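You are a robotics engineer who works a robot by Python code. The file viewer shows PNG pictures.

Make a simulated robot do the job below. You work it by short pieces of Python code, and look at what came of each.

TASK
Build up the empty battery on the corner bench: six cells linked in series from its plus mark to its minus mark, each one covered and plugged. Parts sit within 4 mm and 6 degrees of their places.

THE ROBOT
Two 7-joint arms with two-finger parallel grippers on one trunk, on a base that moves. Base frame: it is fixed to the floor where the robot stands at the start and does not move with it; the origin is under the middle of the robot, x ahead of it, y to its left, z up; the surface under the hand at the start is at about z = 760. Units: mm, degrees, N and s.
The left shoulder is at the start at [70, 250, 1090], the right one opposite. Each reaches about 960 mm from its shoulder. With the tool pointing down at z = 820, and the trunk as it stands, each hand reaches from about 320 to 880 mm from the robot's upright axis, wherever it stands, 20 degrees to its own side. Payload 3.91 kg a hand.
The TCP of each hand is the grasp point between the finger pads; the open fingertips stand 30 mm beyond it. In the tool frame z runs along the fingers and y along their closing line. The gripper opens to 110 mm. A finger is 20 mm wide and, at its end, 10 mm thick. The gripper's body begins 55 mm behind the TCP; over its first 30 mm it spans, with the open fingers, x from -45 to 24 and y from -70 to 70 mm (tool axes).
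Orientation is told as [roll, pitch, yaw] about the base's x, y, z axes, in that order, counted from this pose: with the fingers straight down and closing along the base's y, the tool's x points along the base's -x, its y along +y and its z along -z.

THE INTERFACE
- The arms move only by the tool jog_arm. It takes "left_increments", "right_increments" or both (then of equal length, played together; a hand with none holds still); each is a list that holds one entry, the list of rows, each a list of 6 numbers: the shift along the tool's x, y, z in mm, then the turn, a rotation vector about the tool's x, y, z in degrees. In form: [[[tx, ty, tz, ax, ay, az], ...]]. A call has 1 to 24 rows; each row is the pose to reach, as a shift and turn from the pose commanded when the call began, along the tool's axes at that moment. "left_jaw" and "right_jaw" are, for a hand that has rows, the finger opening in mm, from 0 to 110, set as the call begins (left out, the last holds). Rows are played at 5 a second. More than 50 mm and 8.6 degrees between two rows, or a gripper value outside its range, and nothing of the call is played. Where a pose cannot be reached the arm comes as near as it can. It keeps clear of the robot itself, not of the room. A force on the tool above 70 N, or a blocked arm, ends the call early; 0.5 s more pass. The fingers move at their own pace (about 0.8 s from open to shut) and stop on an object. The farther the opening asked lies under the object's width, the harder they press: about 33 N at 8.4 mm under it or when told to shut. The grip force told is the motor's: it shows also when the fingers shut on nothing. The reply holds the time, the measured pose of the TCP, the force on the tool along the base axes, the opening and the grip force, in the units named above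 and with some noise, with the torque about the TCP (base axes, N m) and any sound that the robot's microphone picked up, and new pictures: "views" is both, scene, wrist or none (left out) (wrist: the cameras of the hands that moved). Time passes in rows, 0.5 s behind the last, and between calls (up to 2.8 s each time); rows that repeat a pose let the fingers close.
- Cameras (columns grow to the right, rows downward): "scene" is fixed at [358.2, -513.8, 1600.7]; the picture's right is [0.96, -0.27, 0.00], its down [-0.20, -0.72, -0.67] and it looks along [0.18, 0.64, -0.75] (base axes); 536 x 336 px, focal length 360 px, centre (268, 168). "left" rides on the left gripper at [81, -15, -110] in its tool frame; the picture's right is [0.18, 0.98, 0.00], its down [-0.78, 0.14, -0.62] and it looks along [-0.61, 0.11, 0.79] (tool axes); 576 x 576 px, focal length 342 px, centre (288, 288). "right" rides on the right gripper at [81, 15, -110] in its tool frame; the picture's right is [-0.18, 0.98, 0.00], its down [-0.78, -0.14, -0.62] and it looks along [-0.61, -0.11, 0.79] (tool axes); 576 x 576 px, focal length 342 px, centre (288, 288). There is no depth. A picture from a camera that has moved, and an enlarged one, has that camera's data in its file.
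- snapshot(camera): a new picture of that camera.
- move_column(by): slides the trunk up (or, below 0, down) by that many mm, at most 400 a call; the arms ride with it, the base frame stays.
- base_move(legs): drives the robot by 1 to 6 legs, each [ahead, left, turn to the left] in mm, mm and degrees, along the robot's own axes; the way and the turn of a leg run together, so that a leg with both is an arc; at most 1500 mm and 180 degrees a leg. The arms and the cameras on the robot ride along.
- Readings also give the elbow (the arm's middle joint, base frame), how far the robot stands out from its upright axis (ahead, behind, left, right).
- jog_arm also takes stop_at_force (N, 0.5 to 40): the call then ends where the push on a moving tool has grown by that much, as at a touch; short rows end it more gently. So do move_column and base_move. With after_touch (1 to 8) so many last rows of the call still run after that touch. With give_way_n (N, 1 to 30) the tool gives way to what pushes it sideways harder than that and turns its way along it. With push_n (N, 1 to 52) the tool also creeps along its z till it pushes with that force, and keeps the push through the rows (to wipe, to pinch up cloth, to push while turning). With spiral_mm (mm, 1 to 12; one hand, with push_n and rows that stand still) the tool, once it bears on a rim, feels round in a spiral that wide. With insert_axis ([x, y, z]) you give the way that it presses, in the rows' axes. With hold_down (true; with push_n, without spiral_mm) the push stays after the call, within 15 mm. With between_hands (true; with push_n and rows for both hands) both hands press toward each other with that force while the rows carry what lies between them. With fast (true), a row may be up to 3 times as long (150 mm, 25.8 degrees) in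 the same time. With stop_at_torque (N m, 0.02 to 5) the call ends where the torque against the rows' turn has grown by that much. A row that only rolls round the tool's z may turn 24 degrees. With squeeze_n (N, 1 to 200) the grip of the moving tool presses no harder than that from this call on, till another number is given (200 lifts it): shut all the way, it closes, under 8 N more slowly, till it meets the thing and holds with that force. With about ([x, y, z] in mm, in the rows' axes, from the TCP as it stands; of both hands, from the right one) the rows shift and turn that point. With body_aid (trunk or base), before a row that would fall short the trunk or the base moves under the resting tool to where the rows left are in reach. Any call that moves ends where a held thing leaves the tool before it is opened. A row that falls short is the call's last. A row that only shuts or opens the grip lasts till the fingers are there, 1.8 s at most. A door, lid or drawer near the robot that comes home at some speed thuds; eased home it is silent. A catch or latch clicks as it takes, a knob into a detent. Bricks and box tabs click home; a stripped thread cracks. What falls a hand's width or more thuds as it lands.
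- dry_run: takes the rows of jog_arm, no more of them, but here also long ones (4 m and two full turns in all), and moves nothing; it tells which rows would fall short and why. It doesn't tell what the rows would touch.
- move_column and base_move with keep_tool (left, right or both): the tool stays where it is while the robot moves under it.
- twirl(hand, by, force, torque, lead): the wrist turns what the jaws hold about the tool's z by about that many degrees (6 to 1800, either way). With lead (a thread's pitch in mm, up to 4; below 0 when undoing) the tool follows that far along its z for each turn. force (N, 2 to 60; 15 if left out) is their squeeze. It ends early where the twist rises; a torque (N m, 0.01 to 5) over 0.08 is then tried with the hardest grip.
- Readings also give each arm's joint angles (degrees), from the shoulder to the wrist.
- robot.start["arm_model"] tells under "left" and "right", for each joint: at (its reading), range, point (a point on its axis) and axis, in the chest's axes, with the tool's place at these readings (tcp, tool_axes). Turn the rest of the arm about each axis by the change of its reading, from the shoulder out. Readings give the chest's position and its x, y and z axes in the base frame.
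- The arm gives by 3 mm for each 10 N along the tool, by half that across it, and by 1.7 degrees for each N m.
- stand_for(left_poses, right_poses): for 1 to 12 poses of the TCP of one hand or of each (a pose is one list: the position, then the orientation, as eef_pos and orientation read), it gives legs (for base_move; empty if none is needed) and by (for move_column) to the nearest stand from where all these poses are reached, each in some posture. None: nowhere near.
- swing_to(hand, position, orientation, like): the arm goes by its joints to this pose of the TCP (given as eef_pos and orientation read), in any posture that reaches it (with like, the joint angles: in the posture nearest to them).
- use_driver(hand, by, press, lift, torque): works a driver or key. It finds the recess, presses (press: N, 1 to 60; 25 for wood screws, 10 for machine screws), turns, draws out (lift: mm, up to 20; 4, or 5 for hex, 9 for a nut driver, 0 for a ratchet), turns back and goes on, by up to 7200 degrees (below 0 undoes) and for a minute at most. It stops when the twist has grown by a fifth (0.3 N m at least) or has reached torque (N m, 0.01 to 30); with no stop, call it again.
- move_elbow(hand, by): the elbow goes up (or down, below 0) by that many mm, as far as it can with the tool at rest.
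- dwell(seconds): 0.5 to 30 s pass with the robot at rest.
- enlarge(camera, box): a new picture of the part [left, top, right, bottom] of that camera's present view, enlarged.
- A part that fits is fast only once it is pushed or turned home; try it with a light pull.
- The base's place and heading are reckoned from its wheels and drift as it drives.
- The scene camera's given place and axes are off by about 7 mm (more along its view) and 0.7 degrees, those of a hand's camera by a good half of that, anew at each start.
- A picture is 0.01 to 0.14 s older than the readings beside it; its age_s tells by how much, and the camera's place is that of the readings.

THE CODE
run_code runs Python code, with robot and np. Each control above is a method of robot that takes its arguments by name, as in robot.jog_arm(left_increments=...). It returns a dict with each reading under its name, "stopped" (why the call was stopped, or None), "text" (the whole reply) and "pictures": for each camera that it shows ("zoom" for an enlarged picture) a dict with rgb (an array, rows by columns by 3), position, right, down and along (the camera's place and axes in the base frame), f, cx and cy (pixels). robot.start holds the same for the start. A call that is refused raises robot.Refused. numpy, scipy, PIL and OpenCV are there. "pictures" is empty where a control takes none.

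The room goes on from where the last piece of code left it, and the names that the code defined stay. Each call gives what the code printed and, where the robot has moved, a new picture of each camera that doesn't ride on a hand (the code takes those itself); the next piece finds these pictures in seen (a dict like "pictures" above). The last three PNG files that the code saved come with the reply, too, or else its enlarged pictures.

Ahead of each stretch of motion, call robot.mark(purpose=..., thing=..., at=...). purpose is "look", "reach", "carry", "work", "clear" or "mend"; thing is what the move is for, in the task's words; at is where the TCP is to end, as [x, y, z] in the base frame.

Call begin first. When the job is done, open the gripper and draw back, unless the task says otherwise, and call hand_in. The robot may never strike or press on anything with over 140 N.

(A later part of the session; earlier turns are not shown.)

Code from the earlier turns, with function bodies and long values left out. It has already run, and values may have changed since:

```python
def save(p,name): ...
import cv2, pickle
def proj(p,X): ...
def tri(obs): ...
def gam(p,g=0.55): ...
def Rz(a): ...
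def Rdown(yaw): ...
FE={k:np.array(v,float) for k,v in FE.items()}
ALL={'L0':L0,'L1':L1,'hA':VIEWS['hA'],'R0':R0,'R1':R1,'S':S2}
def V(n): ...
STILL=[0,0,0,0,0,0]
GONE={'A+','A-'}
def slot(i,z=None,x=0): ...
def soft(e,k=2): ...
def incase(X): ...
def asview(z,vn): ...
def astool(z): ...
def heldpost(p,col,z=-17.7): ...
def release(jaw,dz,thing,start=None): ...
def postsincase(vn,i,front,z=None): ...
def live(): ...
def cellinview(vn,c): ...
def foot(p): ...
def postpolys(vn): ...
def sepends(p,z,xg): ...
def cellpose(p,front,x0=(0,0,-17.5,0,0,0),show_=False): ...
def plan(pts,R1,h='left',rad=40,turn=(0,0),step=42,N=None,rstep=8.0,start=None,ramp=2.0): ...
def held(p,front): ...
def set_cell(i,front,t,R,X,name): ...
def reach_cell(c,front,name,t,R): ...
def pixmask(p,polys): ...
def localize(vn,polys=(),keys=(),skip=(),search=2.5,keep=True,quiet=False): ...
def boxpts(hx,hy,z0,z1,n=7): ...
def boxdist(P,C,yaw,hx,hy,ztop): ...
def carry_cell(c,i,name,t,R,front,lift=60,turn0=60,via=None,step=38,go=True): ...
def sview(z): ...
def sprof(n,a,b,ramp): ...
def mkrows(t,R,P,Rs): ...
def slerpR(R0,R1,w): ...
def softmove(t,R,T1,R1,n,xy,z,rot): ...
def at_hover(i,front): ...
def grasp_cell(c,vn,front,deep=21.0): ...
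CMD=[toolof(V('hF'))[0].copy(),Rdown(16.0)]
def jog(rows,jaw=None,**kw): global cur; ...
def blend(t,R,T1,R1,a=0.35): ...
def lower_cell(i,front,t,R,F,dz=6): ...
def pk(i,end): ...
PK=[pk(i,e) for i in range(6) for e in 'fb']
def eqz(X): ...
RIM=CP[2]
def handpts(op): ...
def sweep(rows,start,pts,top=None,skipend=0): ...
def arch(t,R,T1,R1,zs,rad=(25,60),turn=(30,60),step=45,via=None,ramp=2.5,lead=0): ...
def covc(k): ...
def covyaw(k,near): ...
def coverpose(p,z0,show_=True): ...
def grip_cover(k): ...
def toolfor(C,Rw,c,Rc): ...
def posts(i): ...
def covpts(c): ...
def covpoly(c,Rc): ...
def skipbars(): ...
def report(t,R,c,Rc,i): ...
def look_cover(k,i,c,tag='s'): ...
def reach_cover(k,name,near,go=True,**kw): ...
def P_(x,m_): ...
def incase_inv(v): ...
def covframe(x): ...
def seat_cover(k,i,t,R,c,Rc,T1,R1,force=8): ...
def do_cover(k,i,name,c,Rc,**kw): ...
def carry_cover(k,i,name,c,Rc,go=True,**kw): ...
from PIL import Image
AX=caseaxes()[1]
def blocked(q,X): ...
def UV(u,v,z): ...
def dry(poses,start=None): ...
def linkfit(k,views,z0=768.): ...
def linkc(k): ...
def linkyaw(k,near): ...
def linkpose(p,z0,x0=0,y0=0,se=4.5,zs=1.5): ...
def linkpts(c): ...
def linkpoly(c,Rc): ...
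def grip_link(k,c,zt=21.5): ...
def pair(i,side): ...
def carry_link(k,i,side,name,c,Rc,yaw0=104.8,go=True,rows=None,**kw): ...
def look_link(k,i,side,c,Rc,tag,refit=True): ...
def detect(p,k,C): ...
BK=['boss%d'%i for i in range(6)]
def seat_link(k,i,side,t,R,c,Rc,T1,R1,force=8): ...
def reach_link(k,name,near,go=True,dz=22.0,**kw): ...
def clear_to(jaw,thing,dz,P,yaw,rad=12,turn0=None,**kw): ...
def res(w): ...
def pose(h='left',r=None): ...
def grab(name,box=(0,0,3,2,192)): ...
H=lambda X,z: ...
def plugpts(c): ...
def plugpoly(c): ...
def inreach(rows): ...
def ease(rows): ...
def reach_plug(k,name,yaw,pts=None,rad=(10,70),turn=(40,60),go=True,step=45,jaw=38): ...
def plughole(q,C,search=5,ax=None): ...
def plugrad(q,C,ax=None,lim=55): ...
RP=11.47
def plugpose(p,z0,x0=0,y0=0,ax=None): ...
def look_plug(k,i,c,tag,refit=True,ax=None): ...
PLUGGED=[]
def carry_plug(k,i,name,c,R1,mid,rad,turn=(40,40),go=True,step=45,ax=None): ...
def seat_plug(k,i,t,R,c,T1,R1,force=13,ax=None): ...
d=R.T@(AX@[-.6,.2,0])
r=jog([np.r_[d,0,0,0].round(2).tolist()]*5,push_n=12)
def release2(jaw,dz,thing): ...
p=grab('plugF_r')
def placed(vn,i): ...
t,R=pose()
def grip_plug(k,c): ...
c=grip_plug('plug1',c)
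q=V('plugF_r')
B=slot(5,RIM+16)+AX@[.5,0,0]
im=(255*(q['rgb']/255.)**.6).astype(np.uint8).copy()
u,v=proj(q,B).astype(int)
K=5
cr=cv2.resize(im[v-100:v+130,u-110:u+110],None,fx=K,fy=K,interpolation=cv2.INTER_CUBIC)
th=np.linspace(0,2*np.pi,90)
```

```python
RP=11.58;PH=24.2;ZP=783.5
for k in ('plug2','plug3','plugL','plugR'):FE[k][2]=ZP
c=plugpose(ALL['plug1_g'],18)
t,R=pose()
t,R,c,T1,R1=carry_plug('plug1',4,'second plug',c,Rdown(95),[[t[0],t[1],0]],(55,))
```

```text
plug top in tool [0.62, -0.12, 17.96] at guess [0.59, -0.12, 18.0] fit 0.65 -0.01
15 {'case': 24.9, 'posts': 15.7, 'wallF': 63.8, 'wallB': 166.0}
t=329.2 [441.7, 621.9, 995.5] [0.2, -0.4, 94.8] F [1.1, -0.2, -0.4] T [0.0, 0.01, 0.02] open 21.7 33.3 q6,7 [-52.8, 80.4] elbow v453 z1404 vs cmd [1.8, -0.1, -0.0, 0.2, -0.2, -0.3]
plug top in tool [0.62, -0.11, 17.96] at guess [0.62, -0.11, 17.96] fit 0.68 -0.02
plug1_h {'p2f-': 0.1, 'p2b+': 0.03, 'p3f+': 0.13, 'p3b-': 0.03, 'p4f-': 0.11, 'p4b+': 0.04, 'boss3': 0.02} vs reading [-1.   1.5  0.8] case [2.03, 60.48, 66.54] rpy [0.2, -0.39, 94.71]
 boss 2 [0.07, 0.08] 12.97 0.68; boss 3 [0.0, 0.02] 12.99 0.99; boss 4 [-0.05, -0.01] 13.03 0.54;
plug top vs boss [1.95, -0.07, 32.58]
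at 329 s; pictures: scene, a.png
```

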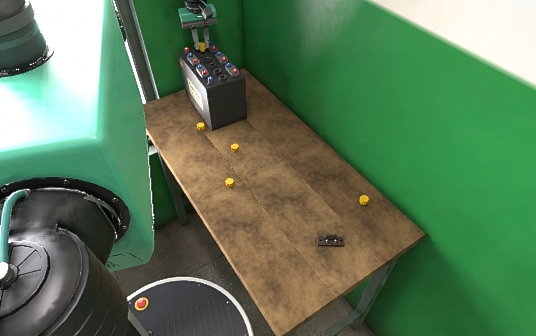

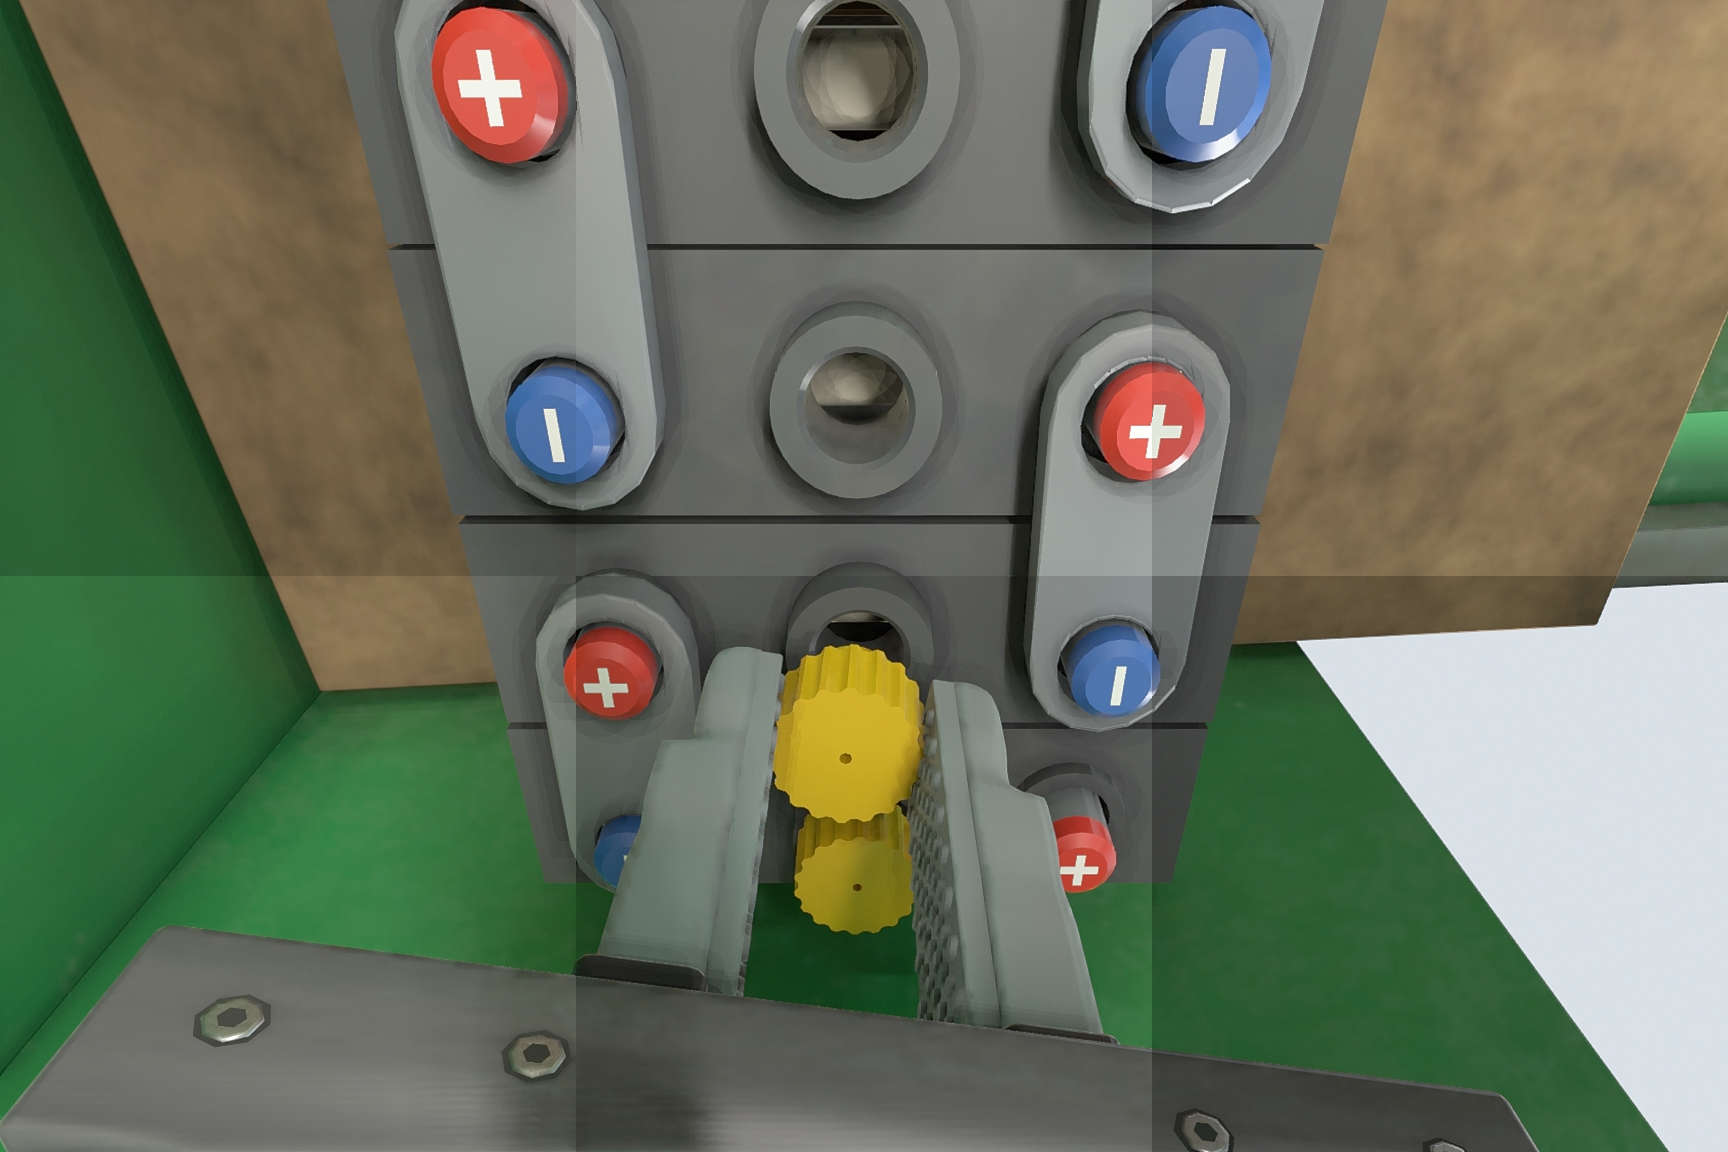

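```python
def seat_plug(k,i,name,t,R,c,T1,R1,ax=None):
    B=FE[BK[i]];tb,Rb=blend(t,R,T1,R1,0.1)
    P=[B+[0,0,z]-R1@c for z in (PH+4.5,PH+1.5,20.6)]
    rows=plan(P,R1,start=(tb,Rb),rad=1,step=3.6,turn=(0,8),ramp=1.5)
    r=jog(rows,stop_at_force=9)
    t,R,c=look_plug(k,i,c,'m',refit=False,ax=ax)
    e=t+R@c-B
    assert e[2]<22.3 and np.linalg.norm(e[:2])<1.6,'stem not in'
    robot.mark(purpose='work',thing=name+', press home',at=(t-[0,0,e[2]-14]).round().tolist())
    dz=max(e[2],20.0)-10.3
    rows=mkrows(t,R,[t-[e[0]*.5,e[1]*.5,dz*f] for f in(.3,.7,1,1)],[R]*4)
    r=jog(rows)
    t,R,c=look_plug(k,i,c,'s',refit=False,ax=ax)
    return t,R,c,'snap' in r['text']
t,R,c,ok=seat_plug('plug1',4,'second plug',t,R,c,T1,R1);print(ok)
```

```text
t=330.5 [439.7, 622.3, 983.6] [-0.1, 0.3, 95.2] F [0.1, -0.4, -0.3] T [0.01, 0.0, 0.0] open 21.7 33.6 q6,7 [-51.5, 80.0] elbow v455 z1400 vs cmd [1.6, 0.7, -0.1, -0.2, -0.3, -0.2]
plug top in tool [0.79, -0.12, 17.69] at guess [0.62, -0.1, 17.96] fit 0.69 -0.05
plug1_m {'p2f-': 0.07, 'p2b+': 0.03, 'p3f+': 0.08, 'p3b-': 0.02, 'p4f-': 0.08, 'p4b+': 0.06, 'boss3': 0.0} vs reading [-0.5  0.8  0.9] case [0.47, 60.62, 54.73] rpy [-0.08, 0.33, 95.16]

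plug top vs boss [0.43, -0.35, 21.04]
t=331.4 [438.7, 623.1, 978.4] [-0.3, 0.1, 95.2] F [0.2, 0.4, 8.8] T [0.0, -0.07, 0.0] open 21.6 33.0 q6,7 [-50.6, 80.0] elbow v455 z1397 vs cmd [0.9, 1.4, 5.2, 0.1, -0.5, -0.2]
  > heard: snap
plug top in tool [0.8, -0.03, 17.47] at guess [0.49, 0.02, 17.96] fit 0.77 -0.06
plug1_s {'p2f-': 0.06, 'p2b+': 0.03, 'p3f+': 0.05, 'p3b-': 0.01, 'p4f-': 0.01, 'p4b+': 0.07, 'boss3': 0.02} vs reading [ 0.2 -0.  -0.1] case [0.16, 60.67, 48.54] rpy [-0.29, 0.12, 95.15]

plug top vs boss [0.09, -0.23, 15.06]
True
at 331 s; pictures: scene, a.png
```

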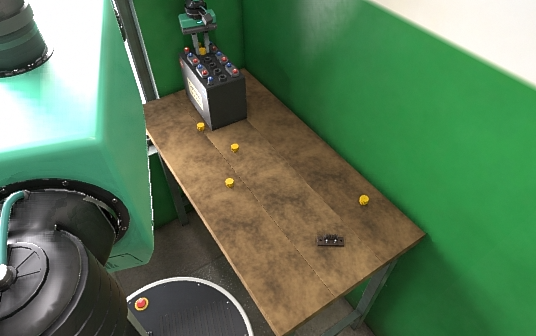

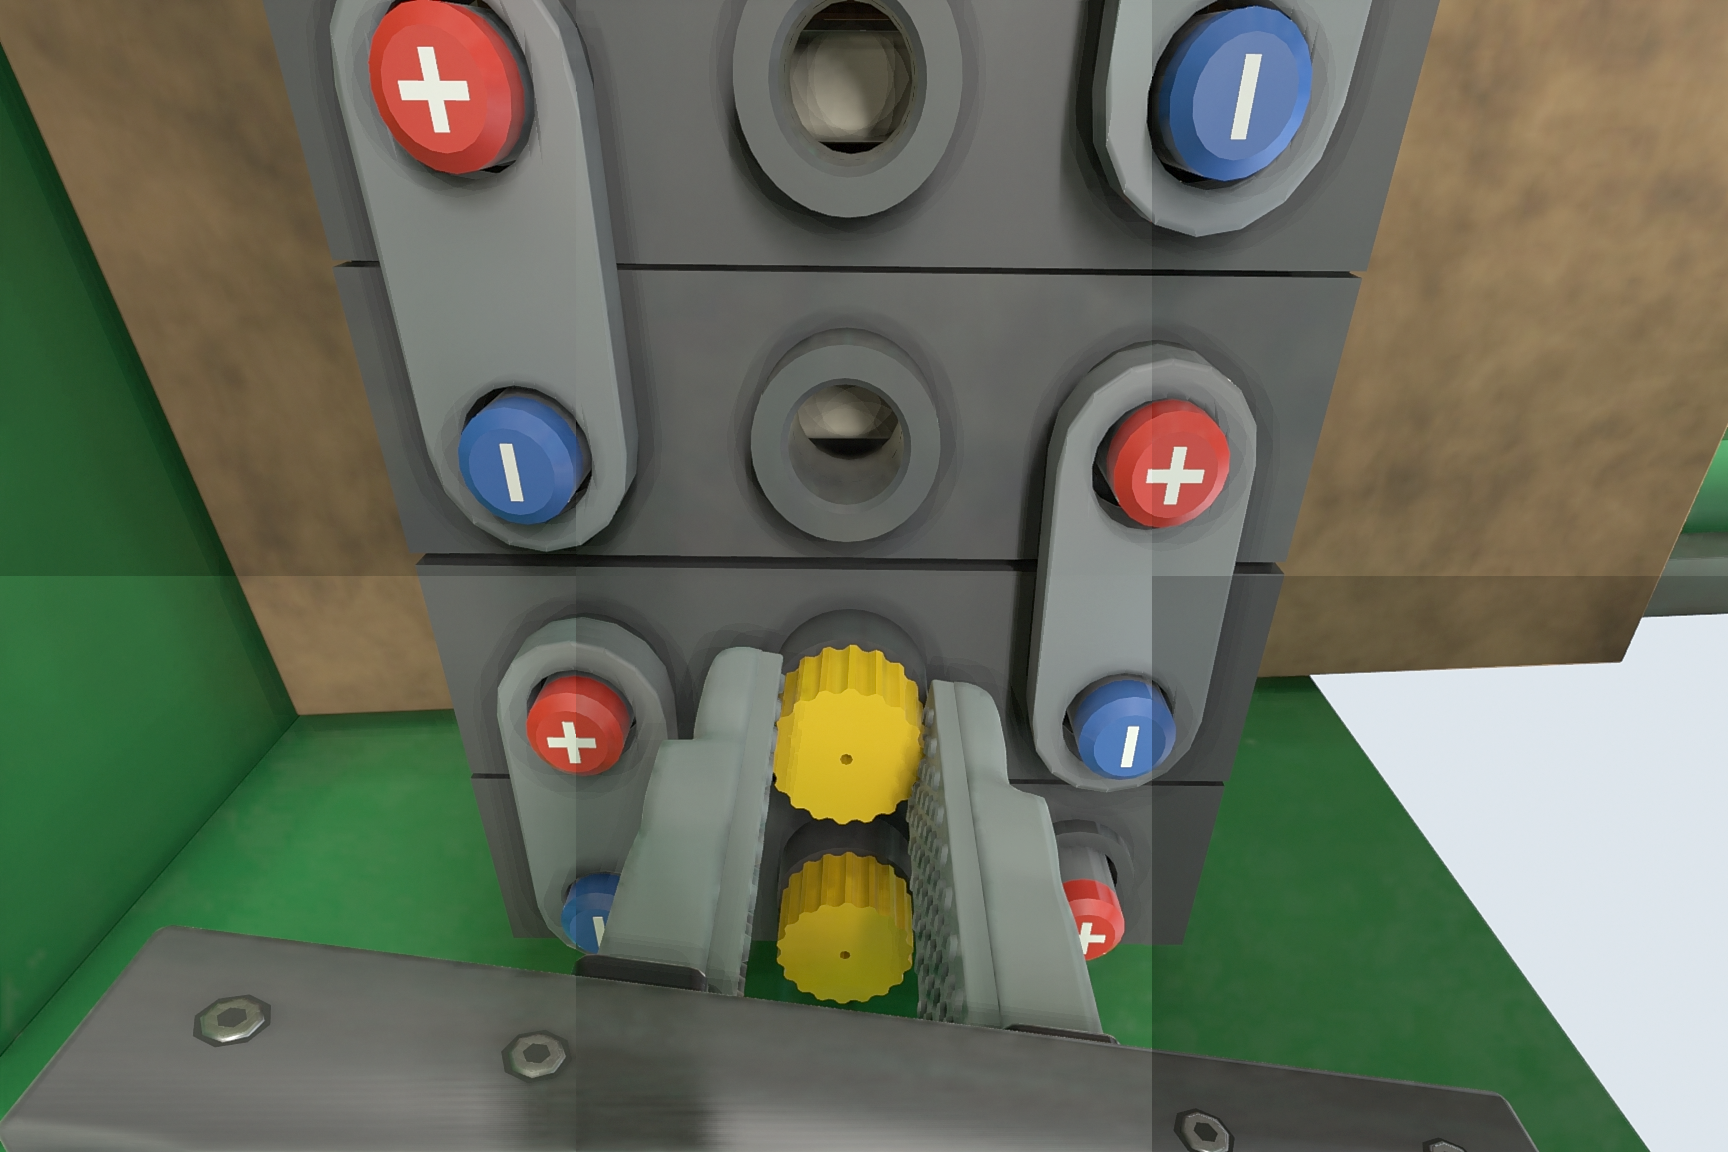

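```python
PLUGGED.append(4)
release2(29,33,'second plug');CMD[0],CMD[1]=pose()
p=grab('plug1_r');ALL['plug1_r']=p;save(gam(p,.75),'a.png');localize('plug1_r',[],keys=PK+BK[:4],skip='all',keep=False);placed('plug1_r',4);placed('plug1_r',5)
t,R=pose()
c=reach_plug('plug2','third plug',88,pts=[t+[0,0,6],np.r_[FE['plug2'][:2],t[2]+6]],rad=(8,100))
```

```text
t=334.0 [437.7, 623.2, 1006.2] [-0.5, 0.1, 95.1] F [-0.2, 0.0, -0.5] T [0.02, 0.03, 0.02] open 28.7 0.0 q6,7 [-52.9, 79.5] elbow v456 z1413 vs cmd [-0.4, 1.5, -0.0, 0.1, -0.7, -0.3]
plug1_r {'p2f-': 0.01, 'p2b+': 0.03, 'p3f+': 0.04, 'p3b-': 0.04, 'p4f-': 0.03, 'p4b+': 0.07, 'boss2': 0.04, 'boss3': 0.02} vs reading [ 0.7 -0.3 -0.6] case [-0.32, 60.65, 75.86] rpy [-0.45, 0.15, 95.13]
plug 4 vs slot centre [0.13, 0.33, 15.0] by size [0.13, 0.27, 15.12] 0.79
plug 5 vs slot centre [0.43, 0.18, 15.0] by size [0.42, 0.01, 15.21] 0.8
15 {'case': 41.2, 'posts': 19.9, 'wallF': 48.6, 'wallB': 164.0}
t=337.5 [474.2, 309.4, 801.8] [0.1, 0.3, 88.2] F [-0.3, -0.1, 0.0] T [-0.01, 0.0, -0.01] open 38.0 0.1 q6,7 [-62.5, 132.9] elbow v427 z1176 vs cmd [-1.5, -2.4, -1.0, -0.3, 0.1, 0.2]
plug top in tool [-2.0, -1.16, 18.27] at guess [-1.82, -1.18, 18.0] fit 0.74 -0.02
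at 337 s; pictures: scene, a.png, b.png
```

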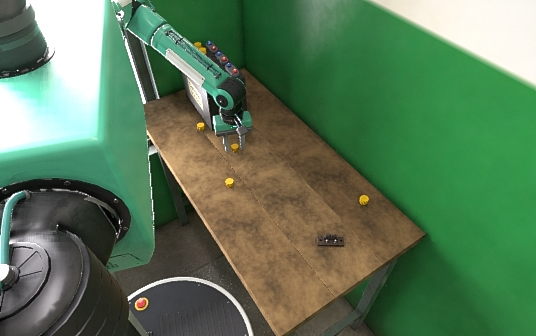

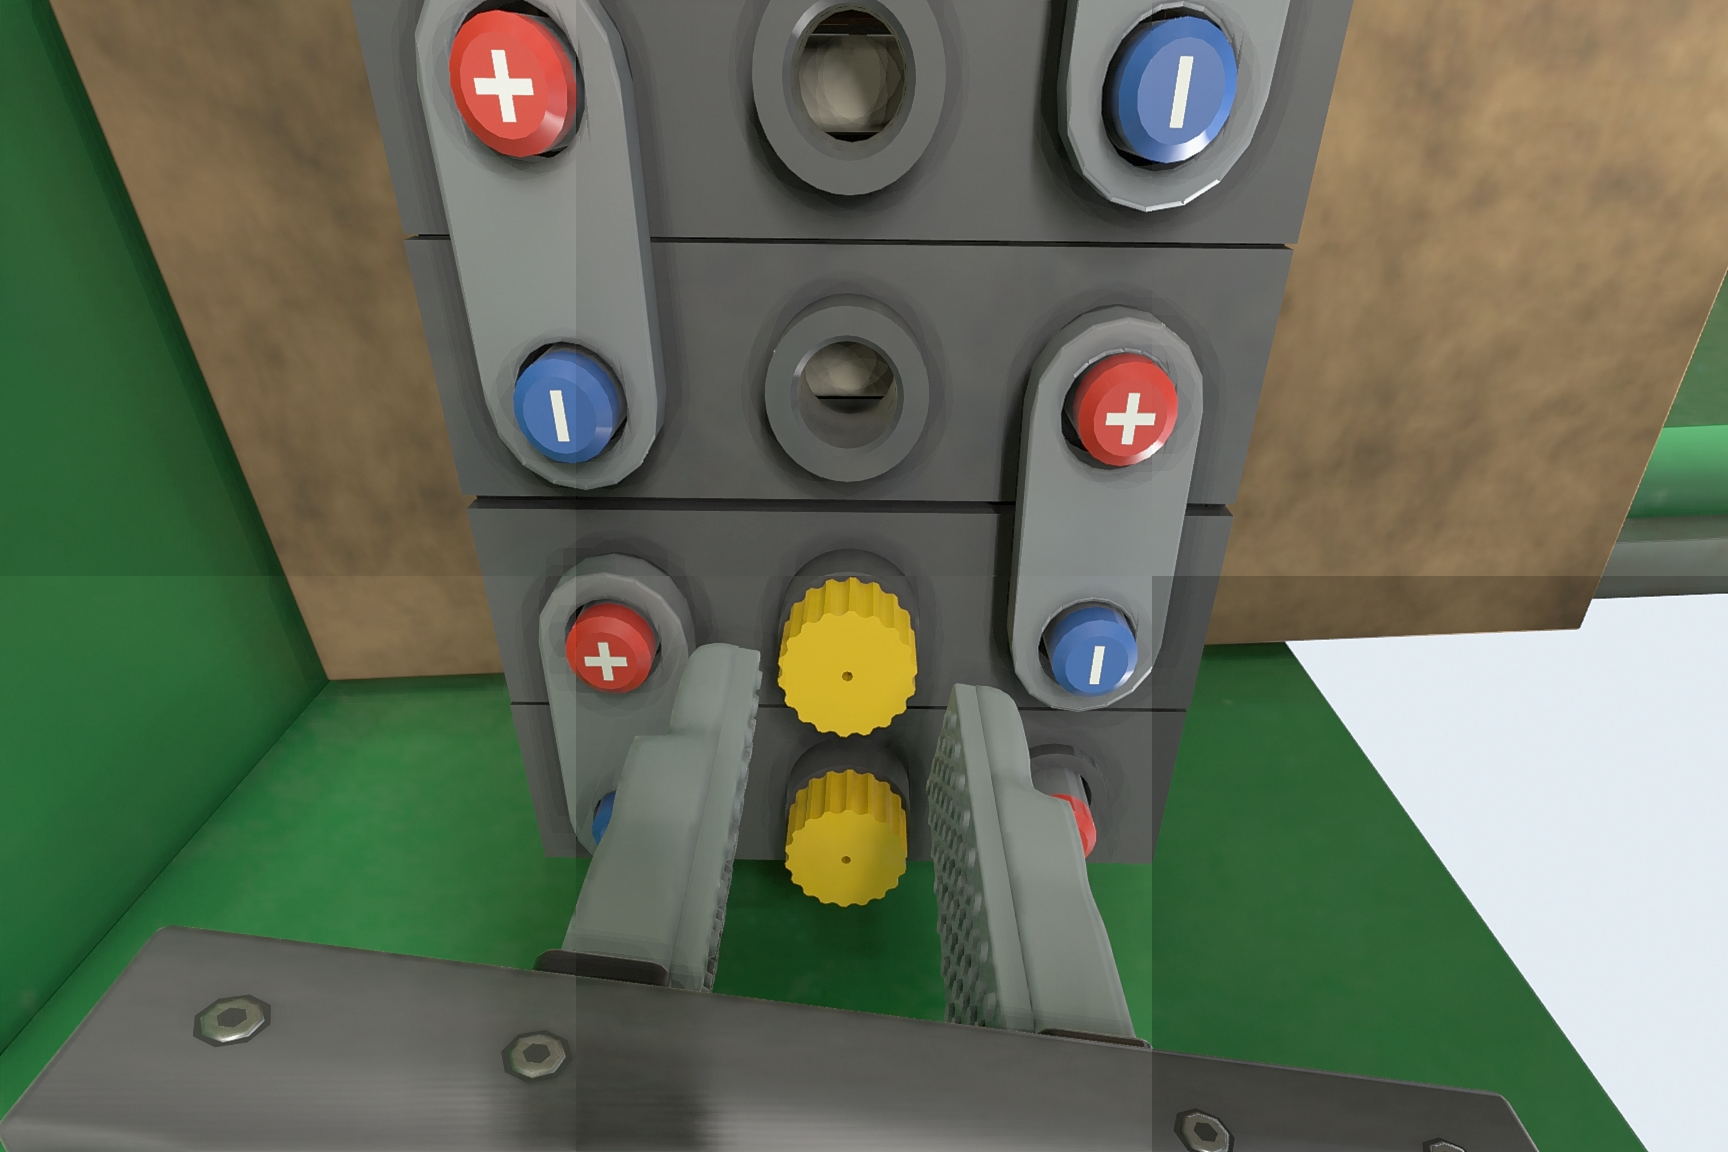

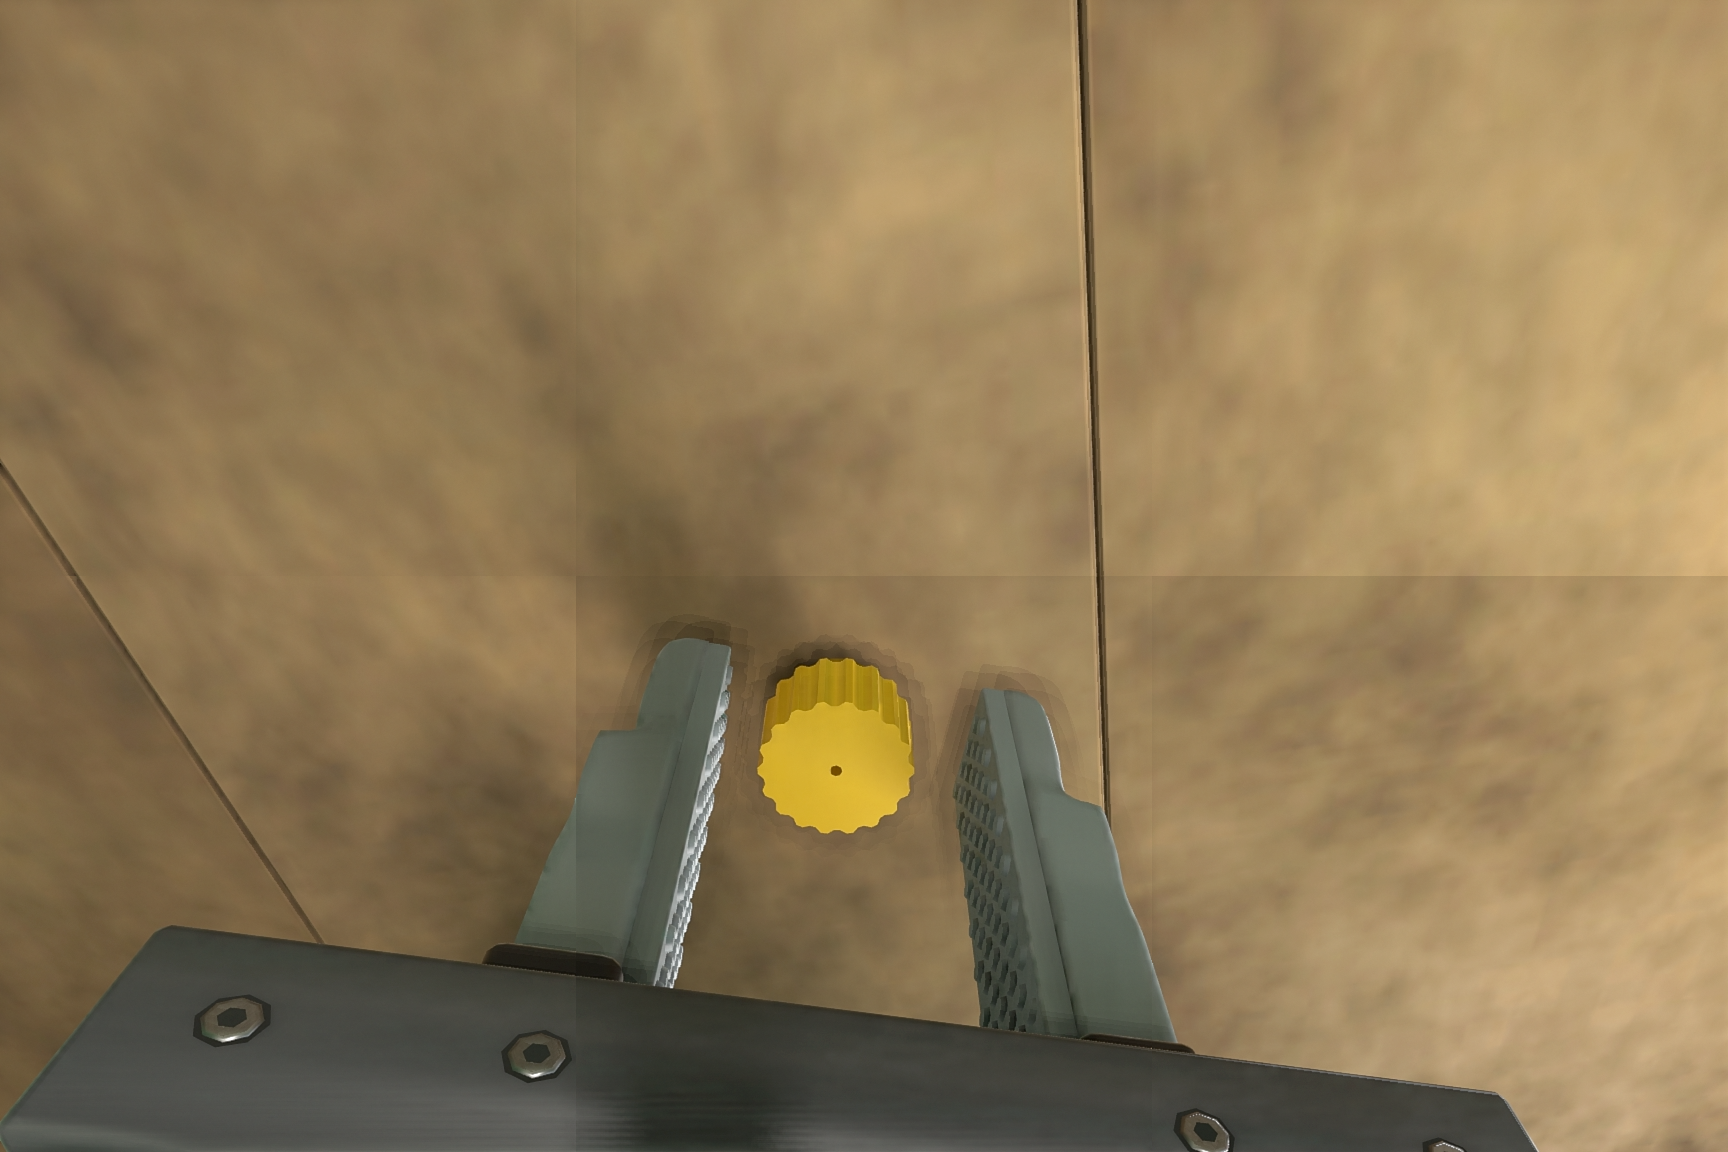

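```python
c=grip_plug('plug2',c)
t,R=pose()
t,R,c,T1,R1=carry_plug('plug2',3,'third plug',c,Rdown(92),[[t[0],t[1],0]],(90,))
e=t+R@c-FE['boss3'];assert np.linalg.norm(e[:2])<5 and e[2]>28
t,R,c,ok=seat_plug('plug2',3,'third plug',t,R,c,T1,R1);print(ok)
```

```text
t=338.4 [474.5, 309.4, 802.0] [0.1, 0.3, 88.2] F [0.6, 0.1, 2.0] T [-0.01, -0.02, -0.02] open 21.9 33.0 q6,7 [-62.6, 132.8] elbow v429 z1174 vs cmd [-1.2, -2.4, -0.8, -0.3, 0.1, 0.2]
  > left_mean force: [0.41, 0.11, 0.98]
  > right_mean force: [0.22, -0.25, -0.21]
plug top in tool [-1.7, 0.16, 19.18] at guess [-1.11, 0.07, 18.27] fit 0.7 -0.03
15 {'case': 37.0, 'posts': 15.7, 'wallF': 107.7, 'wallB': 167.4}
t=341.7 [452.5, 582.0, 997.9] [0.3, -0.1, 91.7] F [0.4, -0.9, -0.4] T [0.0, -0.01, 0.0] open 21.6 33.0 q6,7 [-52.8, 84.7] elbow v452 z1411 vs cmd [0.8, -0.9, -0.4, -0.2, 0.4, -0.1]
plug top in tool [-1.47, 0.09, 18.95] at guess [-1.62, 0.11, 19.18] fit 0.73 -0.04
plug2_h {'p1f+': 0.07, 'p1b-': 0.03, 'p2f-': 0.06, 'p2b+': 0.03, 'p3f+': 0.09, 'p3b-': 0.04, 'p4f-': 0.06, 'boss1': 0.13, 'boss2': 0.05} vs reading [0.1 1.  1.3] case [3.16, 18.38, 69.51] rpy [0.35, -0.07, 91.71]
 boss 1 [0.02, 0.11] 12.97 0.78; boss 2 [-0.04, -0.03] 12.99 0.98; boss 3 [-0.03, 0.03] 13.0 0.58;
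plug top vs boss [2.8, 0.68, 34.56]
t=343.3 [449.7, 580.3, 983.7] [0.2, 0.1, 92.0] F [-0.5, -0.5, 0.6] T [-0.03, 0.02, 0.02] open 21.6 33.2 q6,7 [-51.0, 85.4] elbow v452 z1408 vs cmd [0.2, -1.4, -0.9, -0.3, 0.6, -0.1]
plug top in tool [-1.26, 0.06, 18.62] at guess [-1.48, 0.09, 18.95] fit 0.77 -0.07
plug2_m {'p1f+': 0.04, 'p1b-': 0.02, 'p2f-': 0.02, 'p2b+': 0.03, 'p3f+': 0.04, 'p3b-': 0.08, 'boss1': 0.01, 'boss2': 0.02} vs reading [0.6 0.9 0.7] case [0.49, 17.23, 54.7] rpy [0.19, 0.1, 91.99]

plug top vs boss [0.14, -0.74, 20.08]
t=344.1 [449.8, 581.4, 980.0] [0.2, 0.0, 92.1] F [-1.4, -0.7, 9.8] T [-0.1, 0.1, 0.02] open 21.6 32.6 q6,7 [-50.7, 85.5] elbow v454 z1400 vs cmd [0.4, -0.6, 5.1, -0.2, 0.6, 0.0]
  > heard: snap
plug top in tool [-1.44, 0.07, 18.86] at guess [-1.5, 0.08, 18.95] fit 0.79 -0.06
plug2_s {'p1f+': 0.09, 'p1b-': 0.01, 'p2f-': 0.07, 'p2b+': 0.04, 'p3f+': 0.06, 'p3b-': 0.11, 'boss1': 0.02, 'boss2': 0.02} vs reading [ 0.3  0.1 -0.2] case [0.36, 17.58, 50.05] rpy [0.2, 0.02, 92.1]

plug top vs boss [0.05, -0.19, 15.19]
True
at 344 s; pictures: scene, a.png
```

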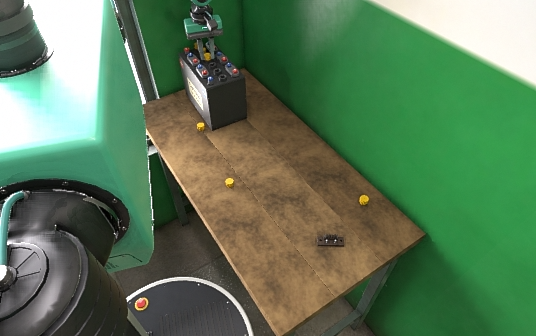

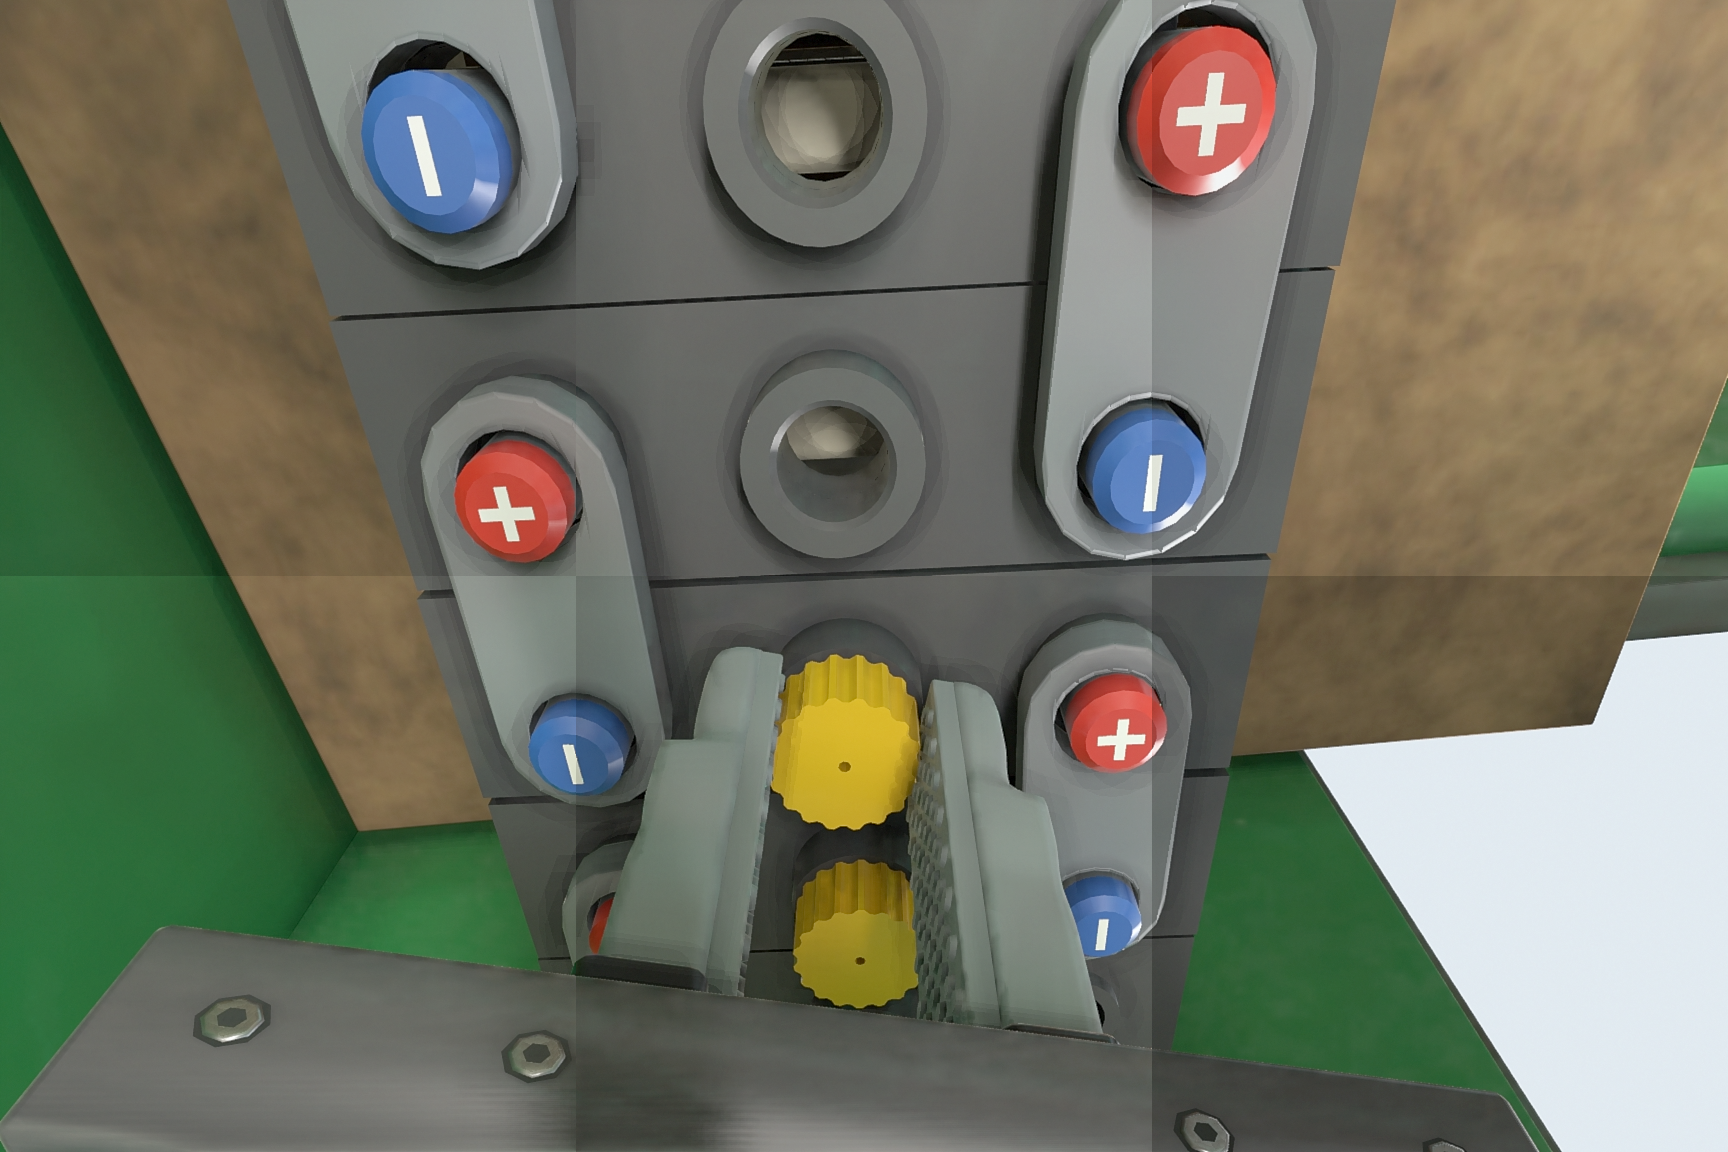

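```python
PLUGGED.append(3)
release2(29,33,'third plug');CMD[0],CMD[1]=pose()
p=grab('plug2_r');ALL['plug2_r']=p;save(gam(p,.75),'a.png');localize('plug2_r',[],keys=PK+BK[:3],skip='all',keep=False);placed('plug2_r',3);placed('plug2_r',4)
t,R=pose()
c=reach_plug('plug3','fourth plug',72,pts=[t+[0,0,4],[500,390,t[2]+4],[492,235,880],np.r_[FE['plug3'][:2],842]],rad=(5,80,60,25))
```

```text
t=346.9 [450.0, 581.9, 1007.6] [0.2, 0.1, 92.1] F [0.2, 0.6, -0.8] T [0.05, 0.02, 0.04] open 28.7 0.1 q6,7 [-53.1, 84.6] elbow v449 z1414 vs cmd [0.9, 0.0, -0.3, -0.3, 0.6, 0.0]
plug2_r {'p1f+': 0.05, 'p1b-': 0.02, 'p2f-': 0.03, 'p2b+': 0.04, 'p3f+': 0.08, 'p3b-': 0.07, 'boss1': 0.01, 'boss2': 0.02} vs reading [1.  0.3 0.6] case [1.46, 18.02, 78.43] rpy [0.17, 0.12, 92.03]
plug 3 vs slot centre [0.76, 0.09, 15.0] by size [0.76, 0.04, 15.1] 0.79
plug 4 vs slot centre [0.07, 0.08, 15.0] by size [0.06, -0.17, 15.32] 0.8
16 {'case': 41.8, 'posts': 21.4, 'wallF': 93.0, 'wallB': 163.7}
t=350.4 [429.4, 170.7, 801.4] [0.2, 0.0, 71.9] F [0.2, 0.5, 0.0] T [0.01, -0.01, 0.03] open 37.7 0.0 q6,7 [-78.7, 133.2] elbow v383 z1079 vs cmd [-0.9, -1.2, -1.4, 0.1, 0.2, -0.1]
plug top in tool [0.07, 0.49, 18.68] at guess [0.74, 0.39, 17.6] fit 0.69 -0.02
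at 350 s; pictures: scene, a.png, b.png
```

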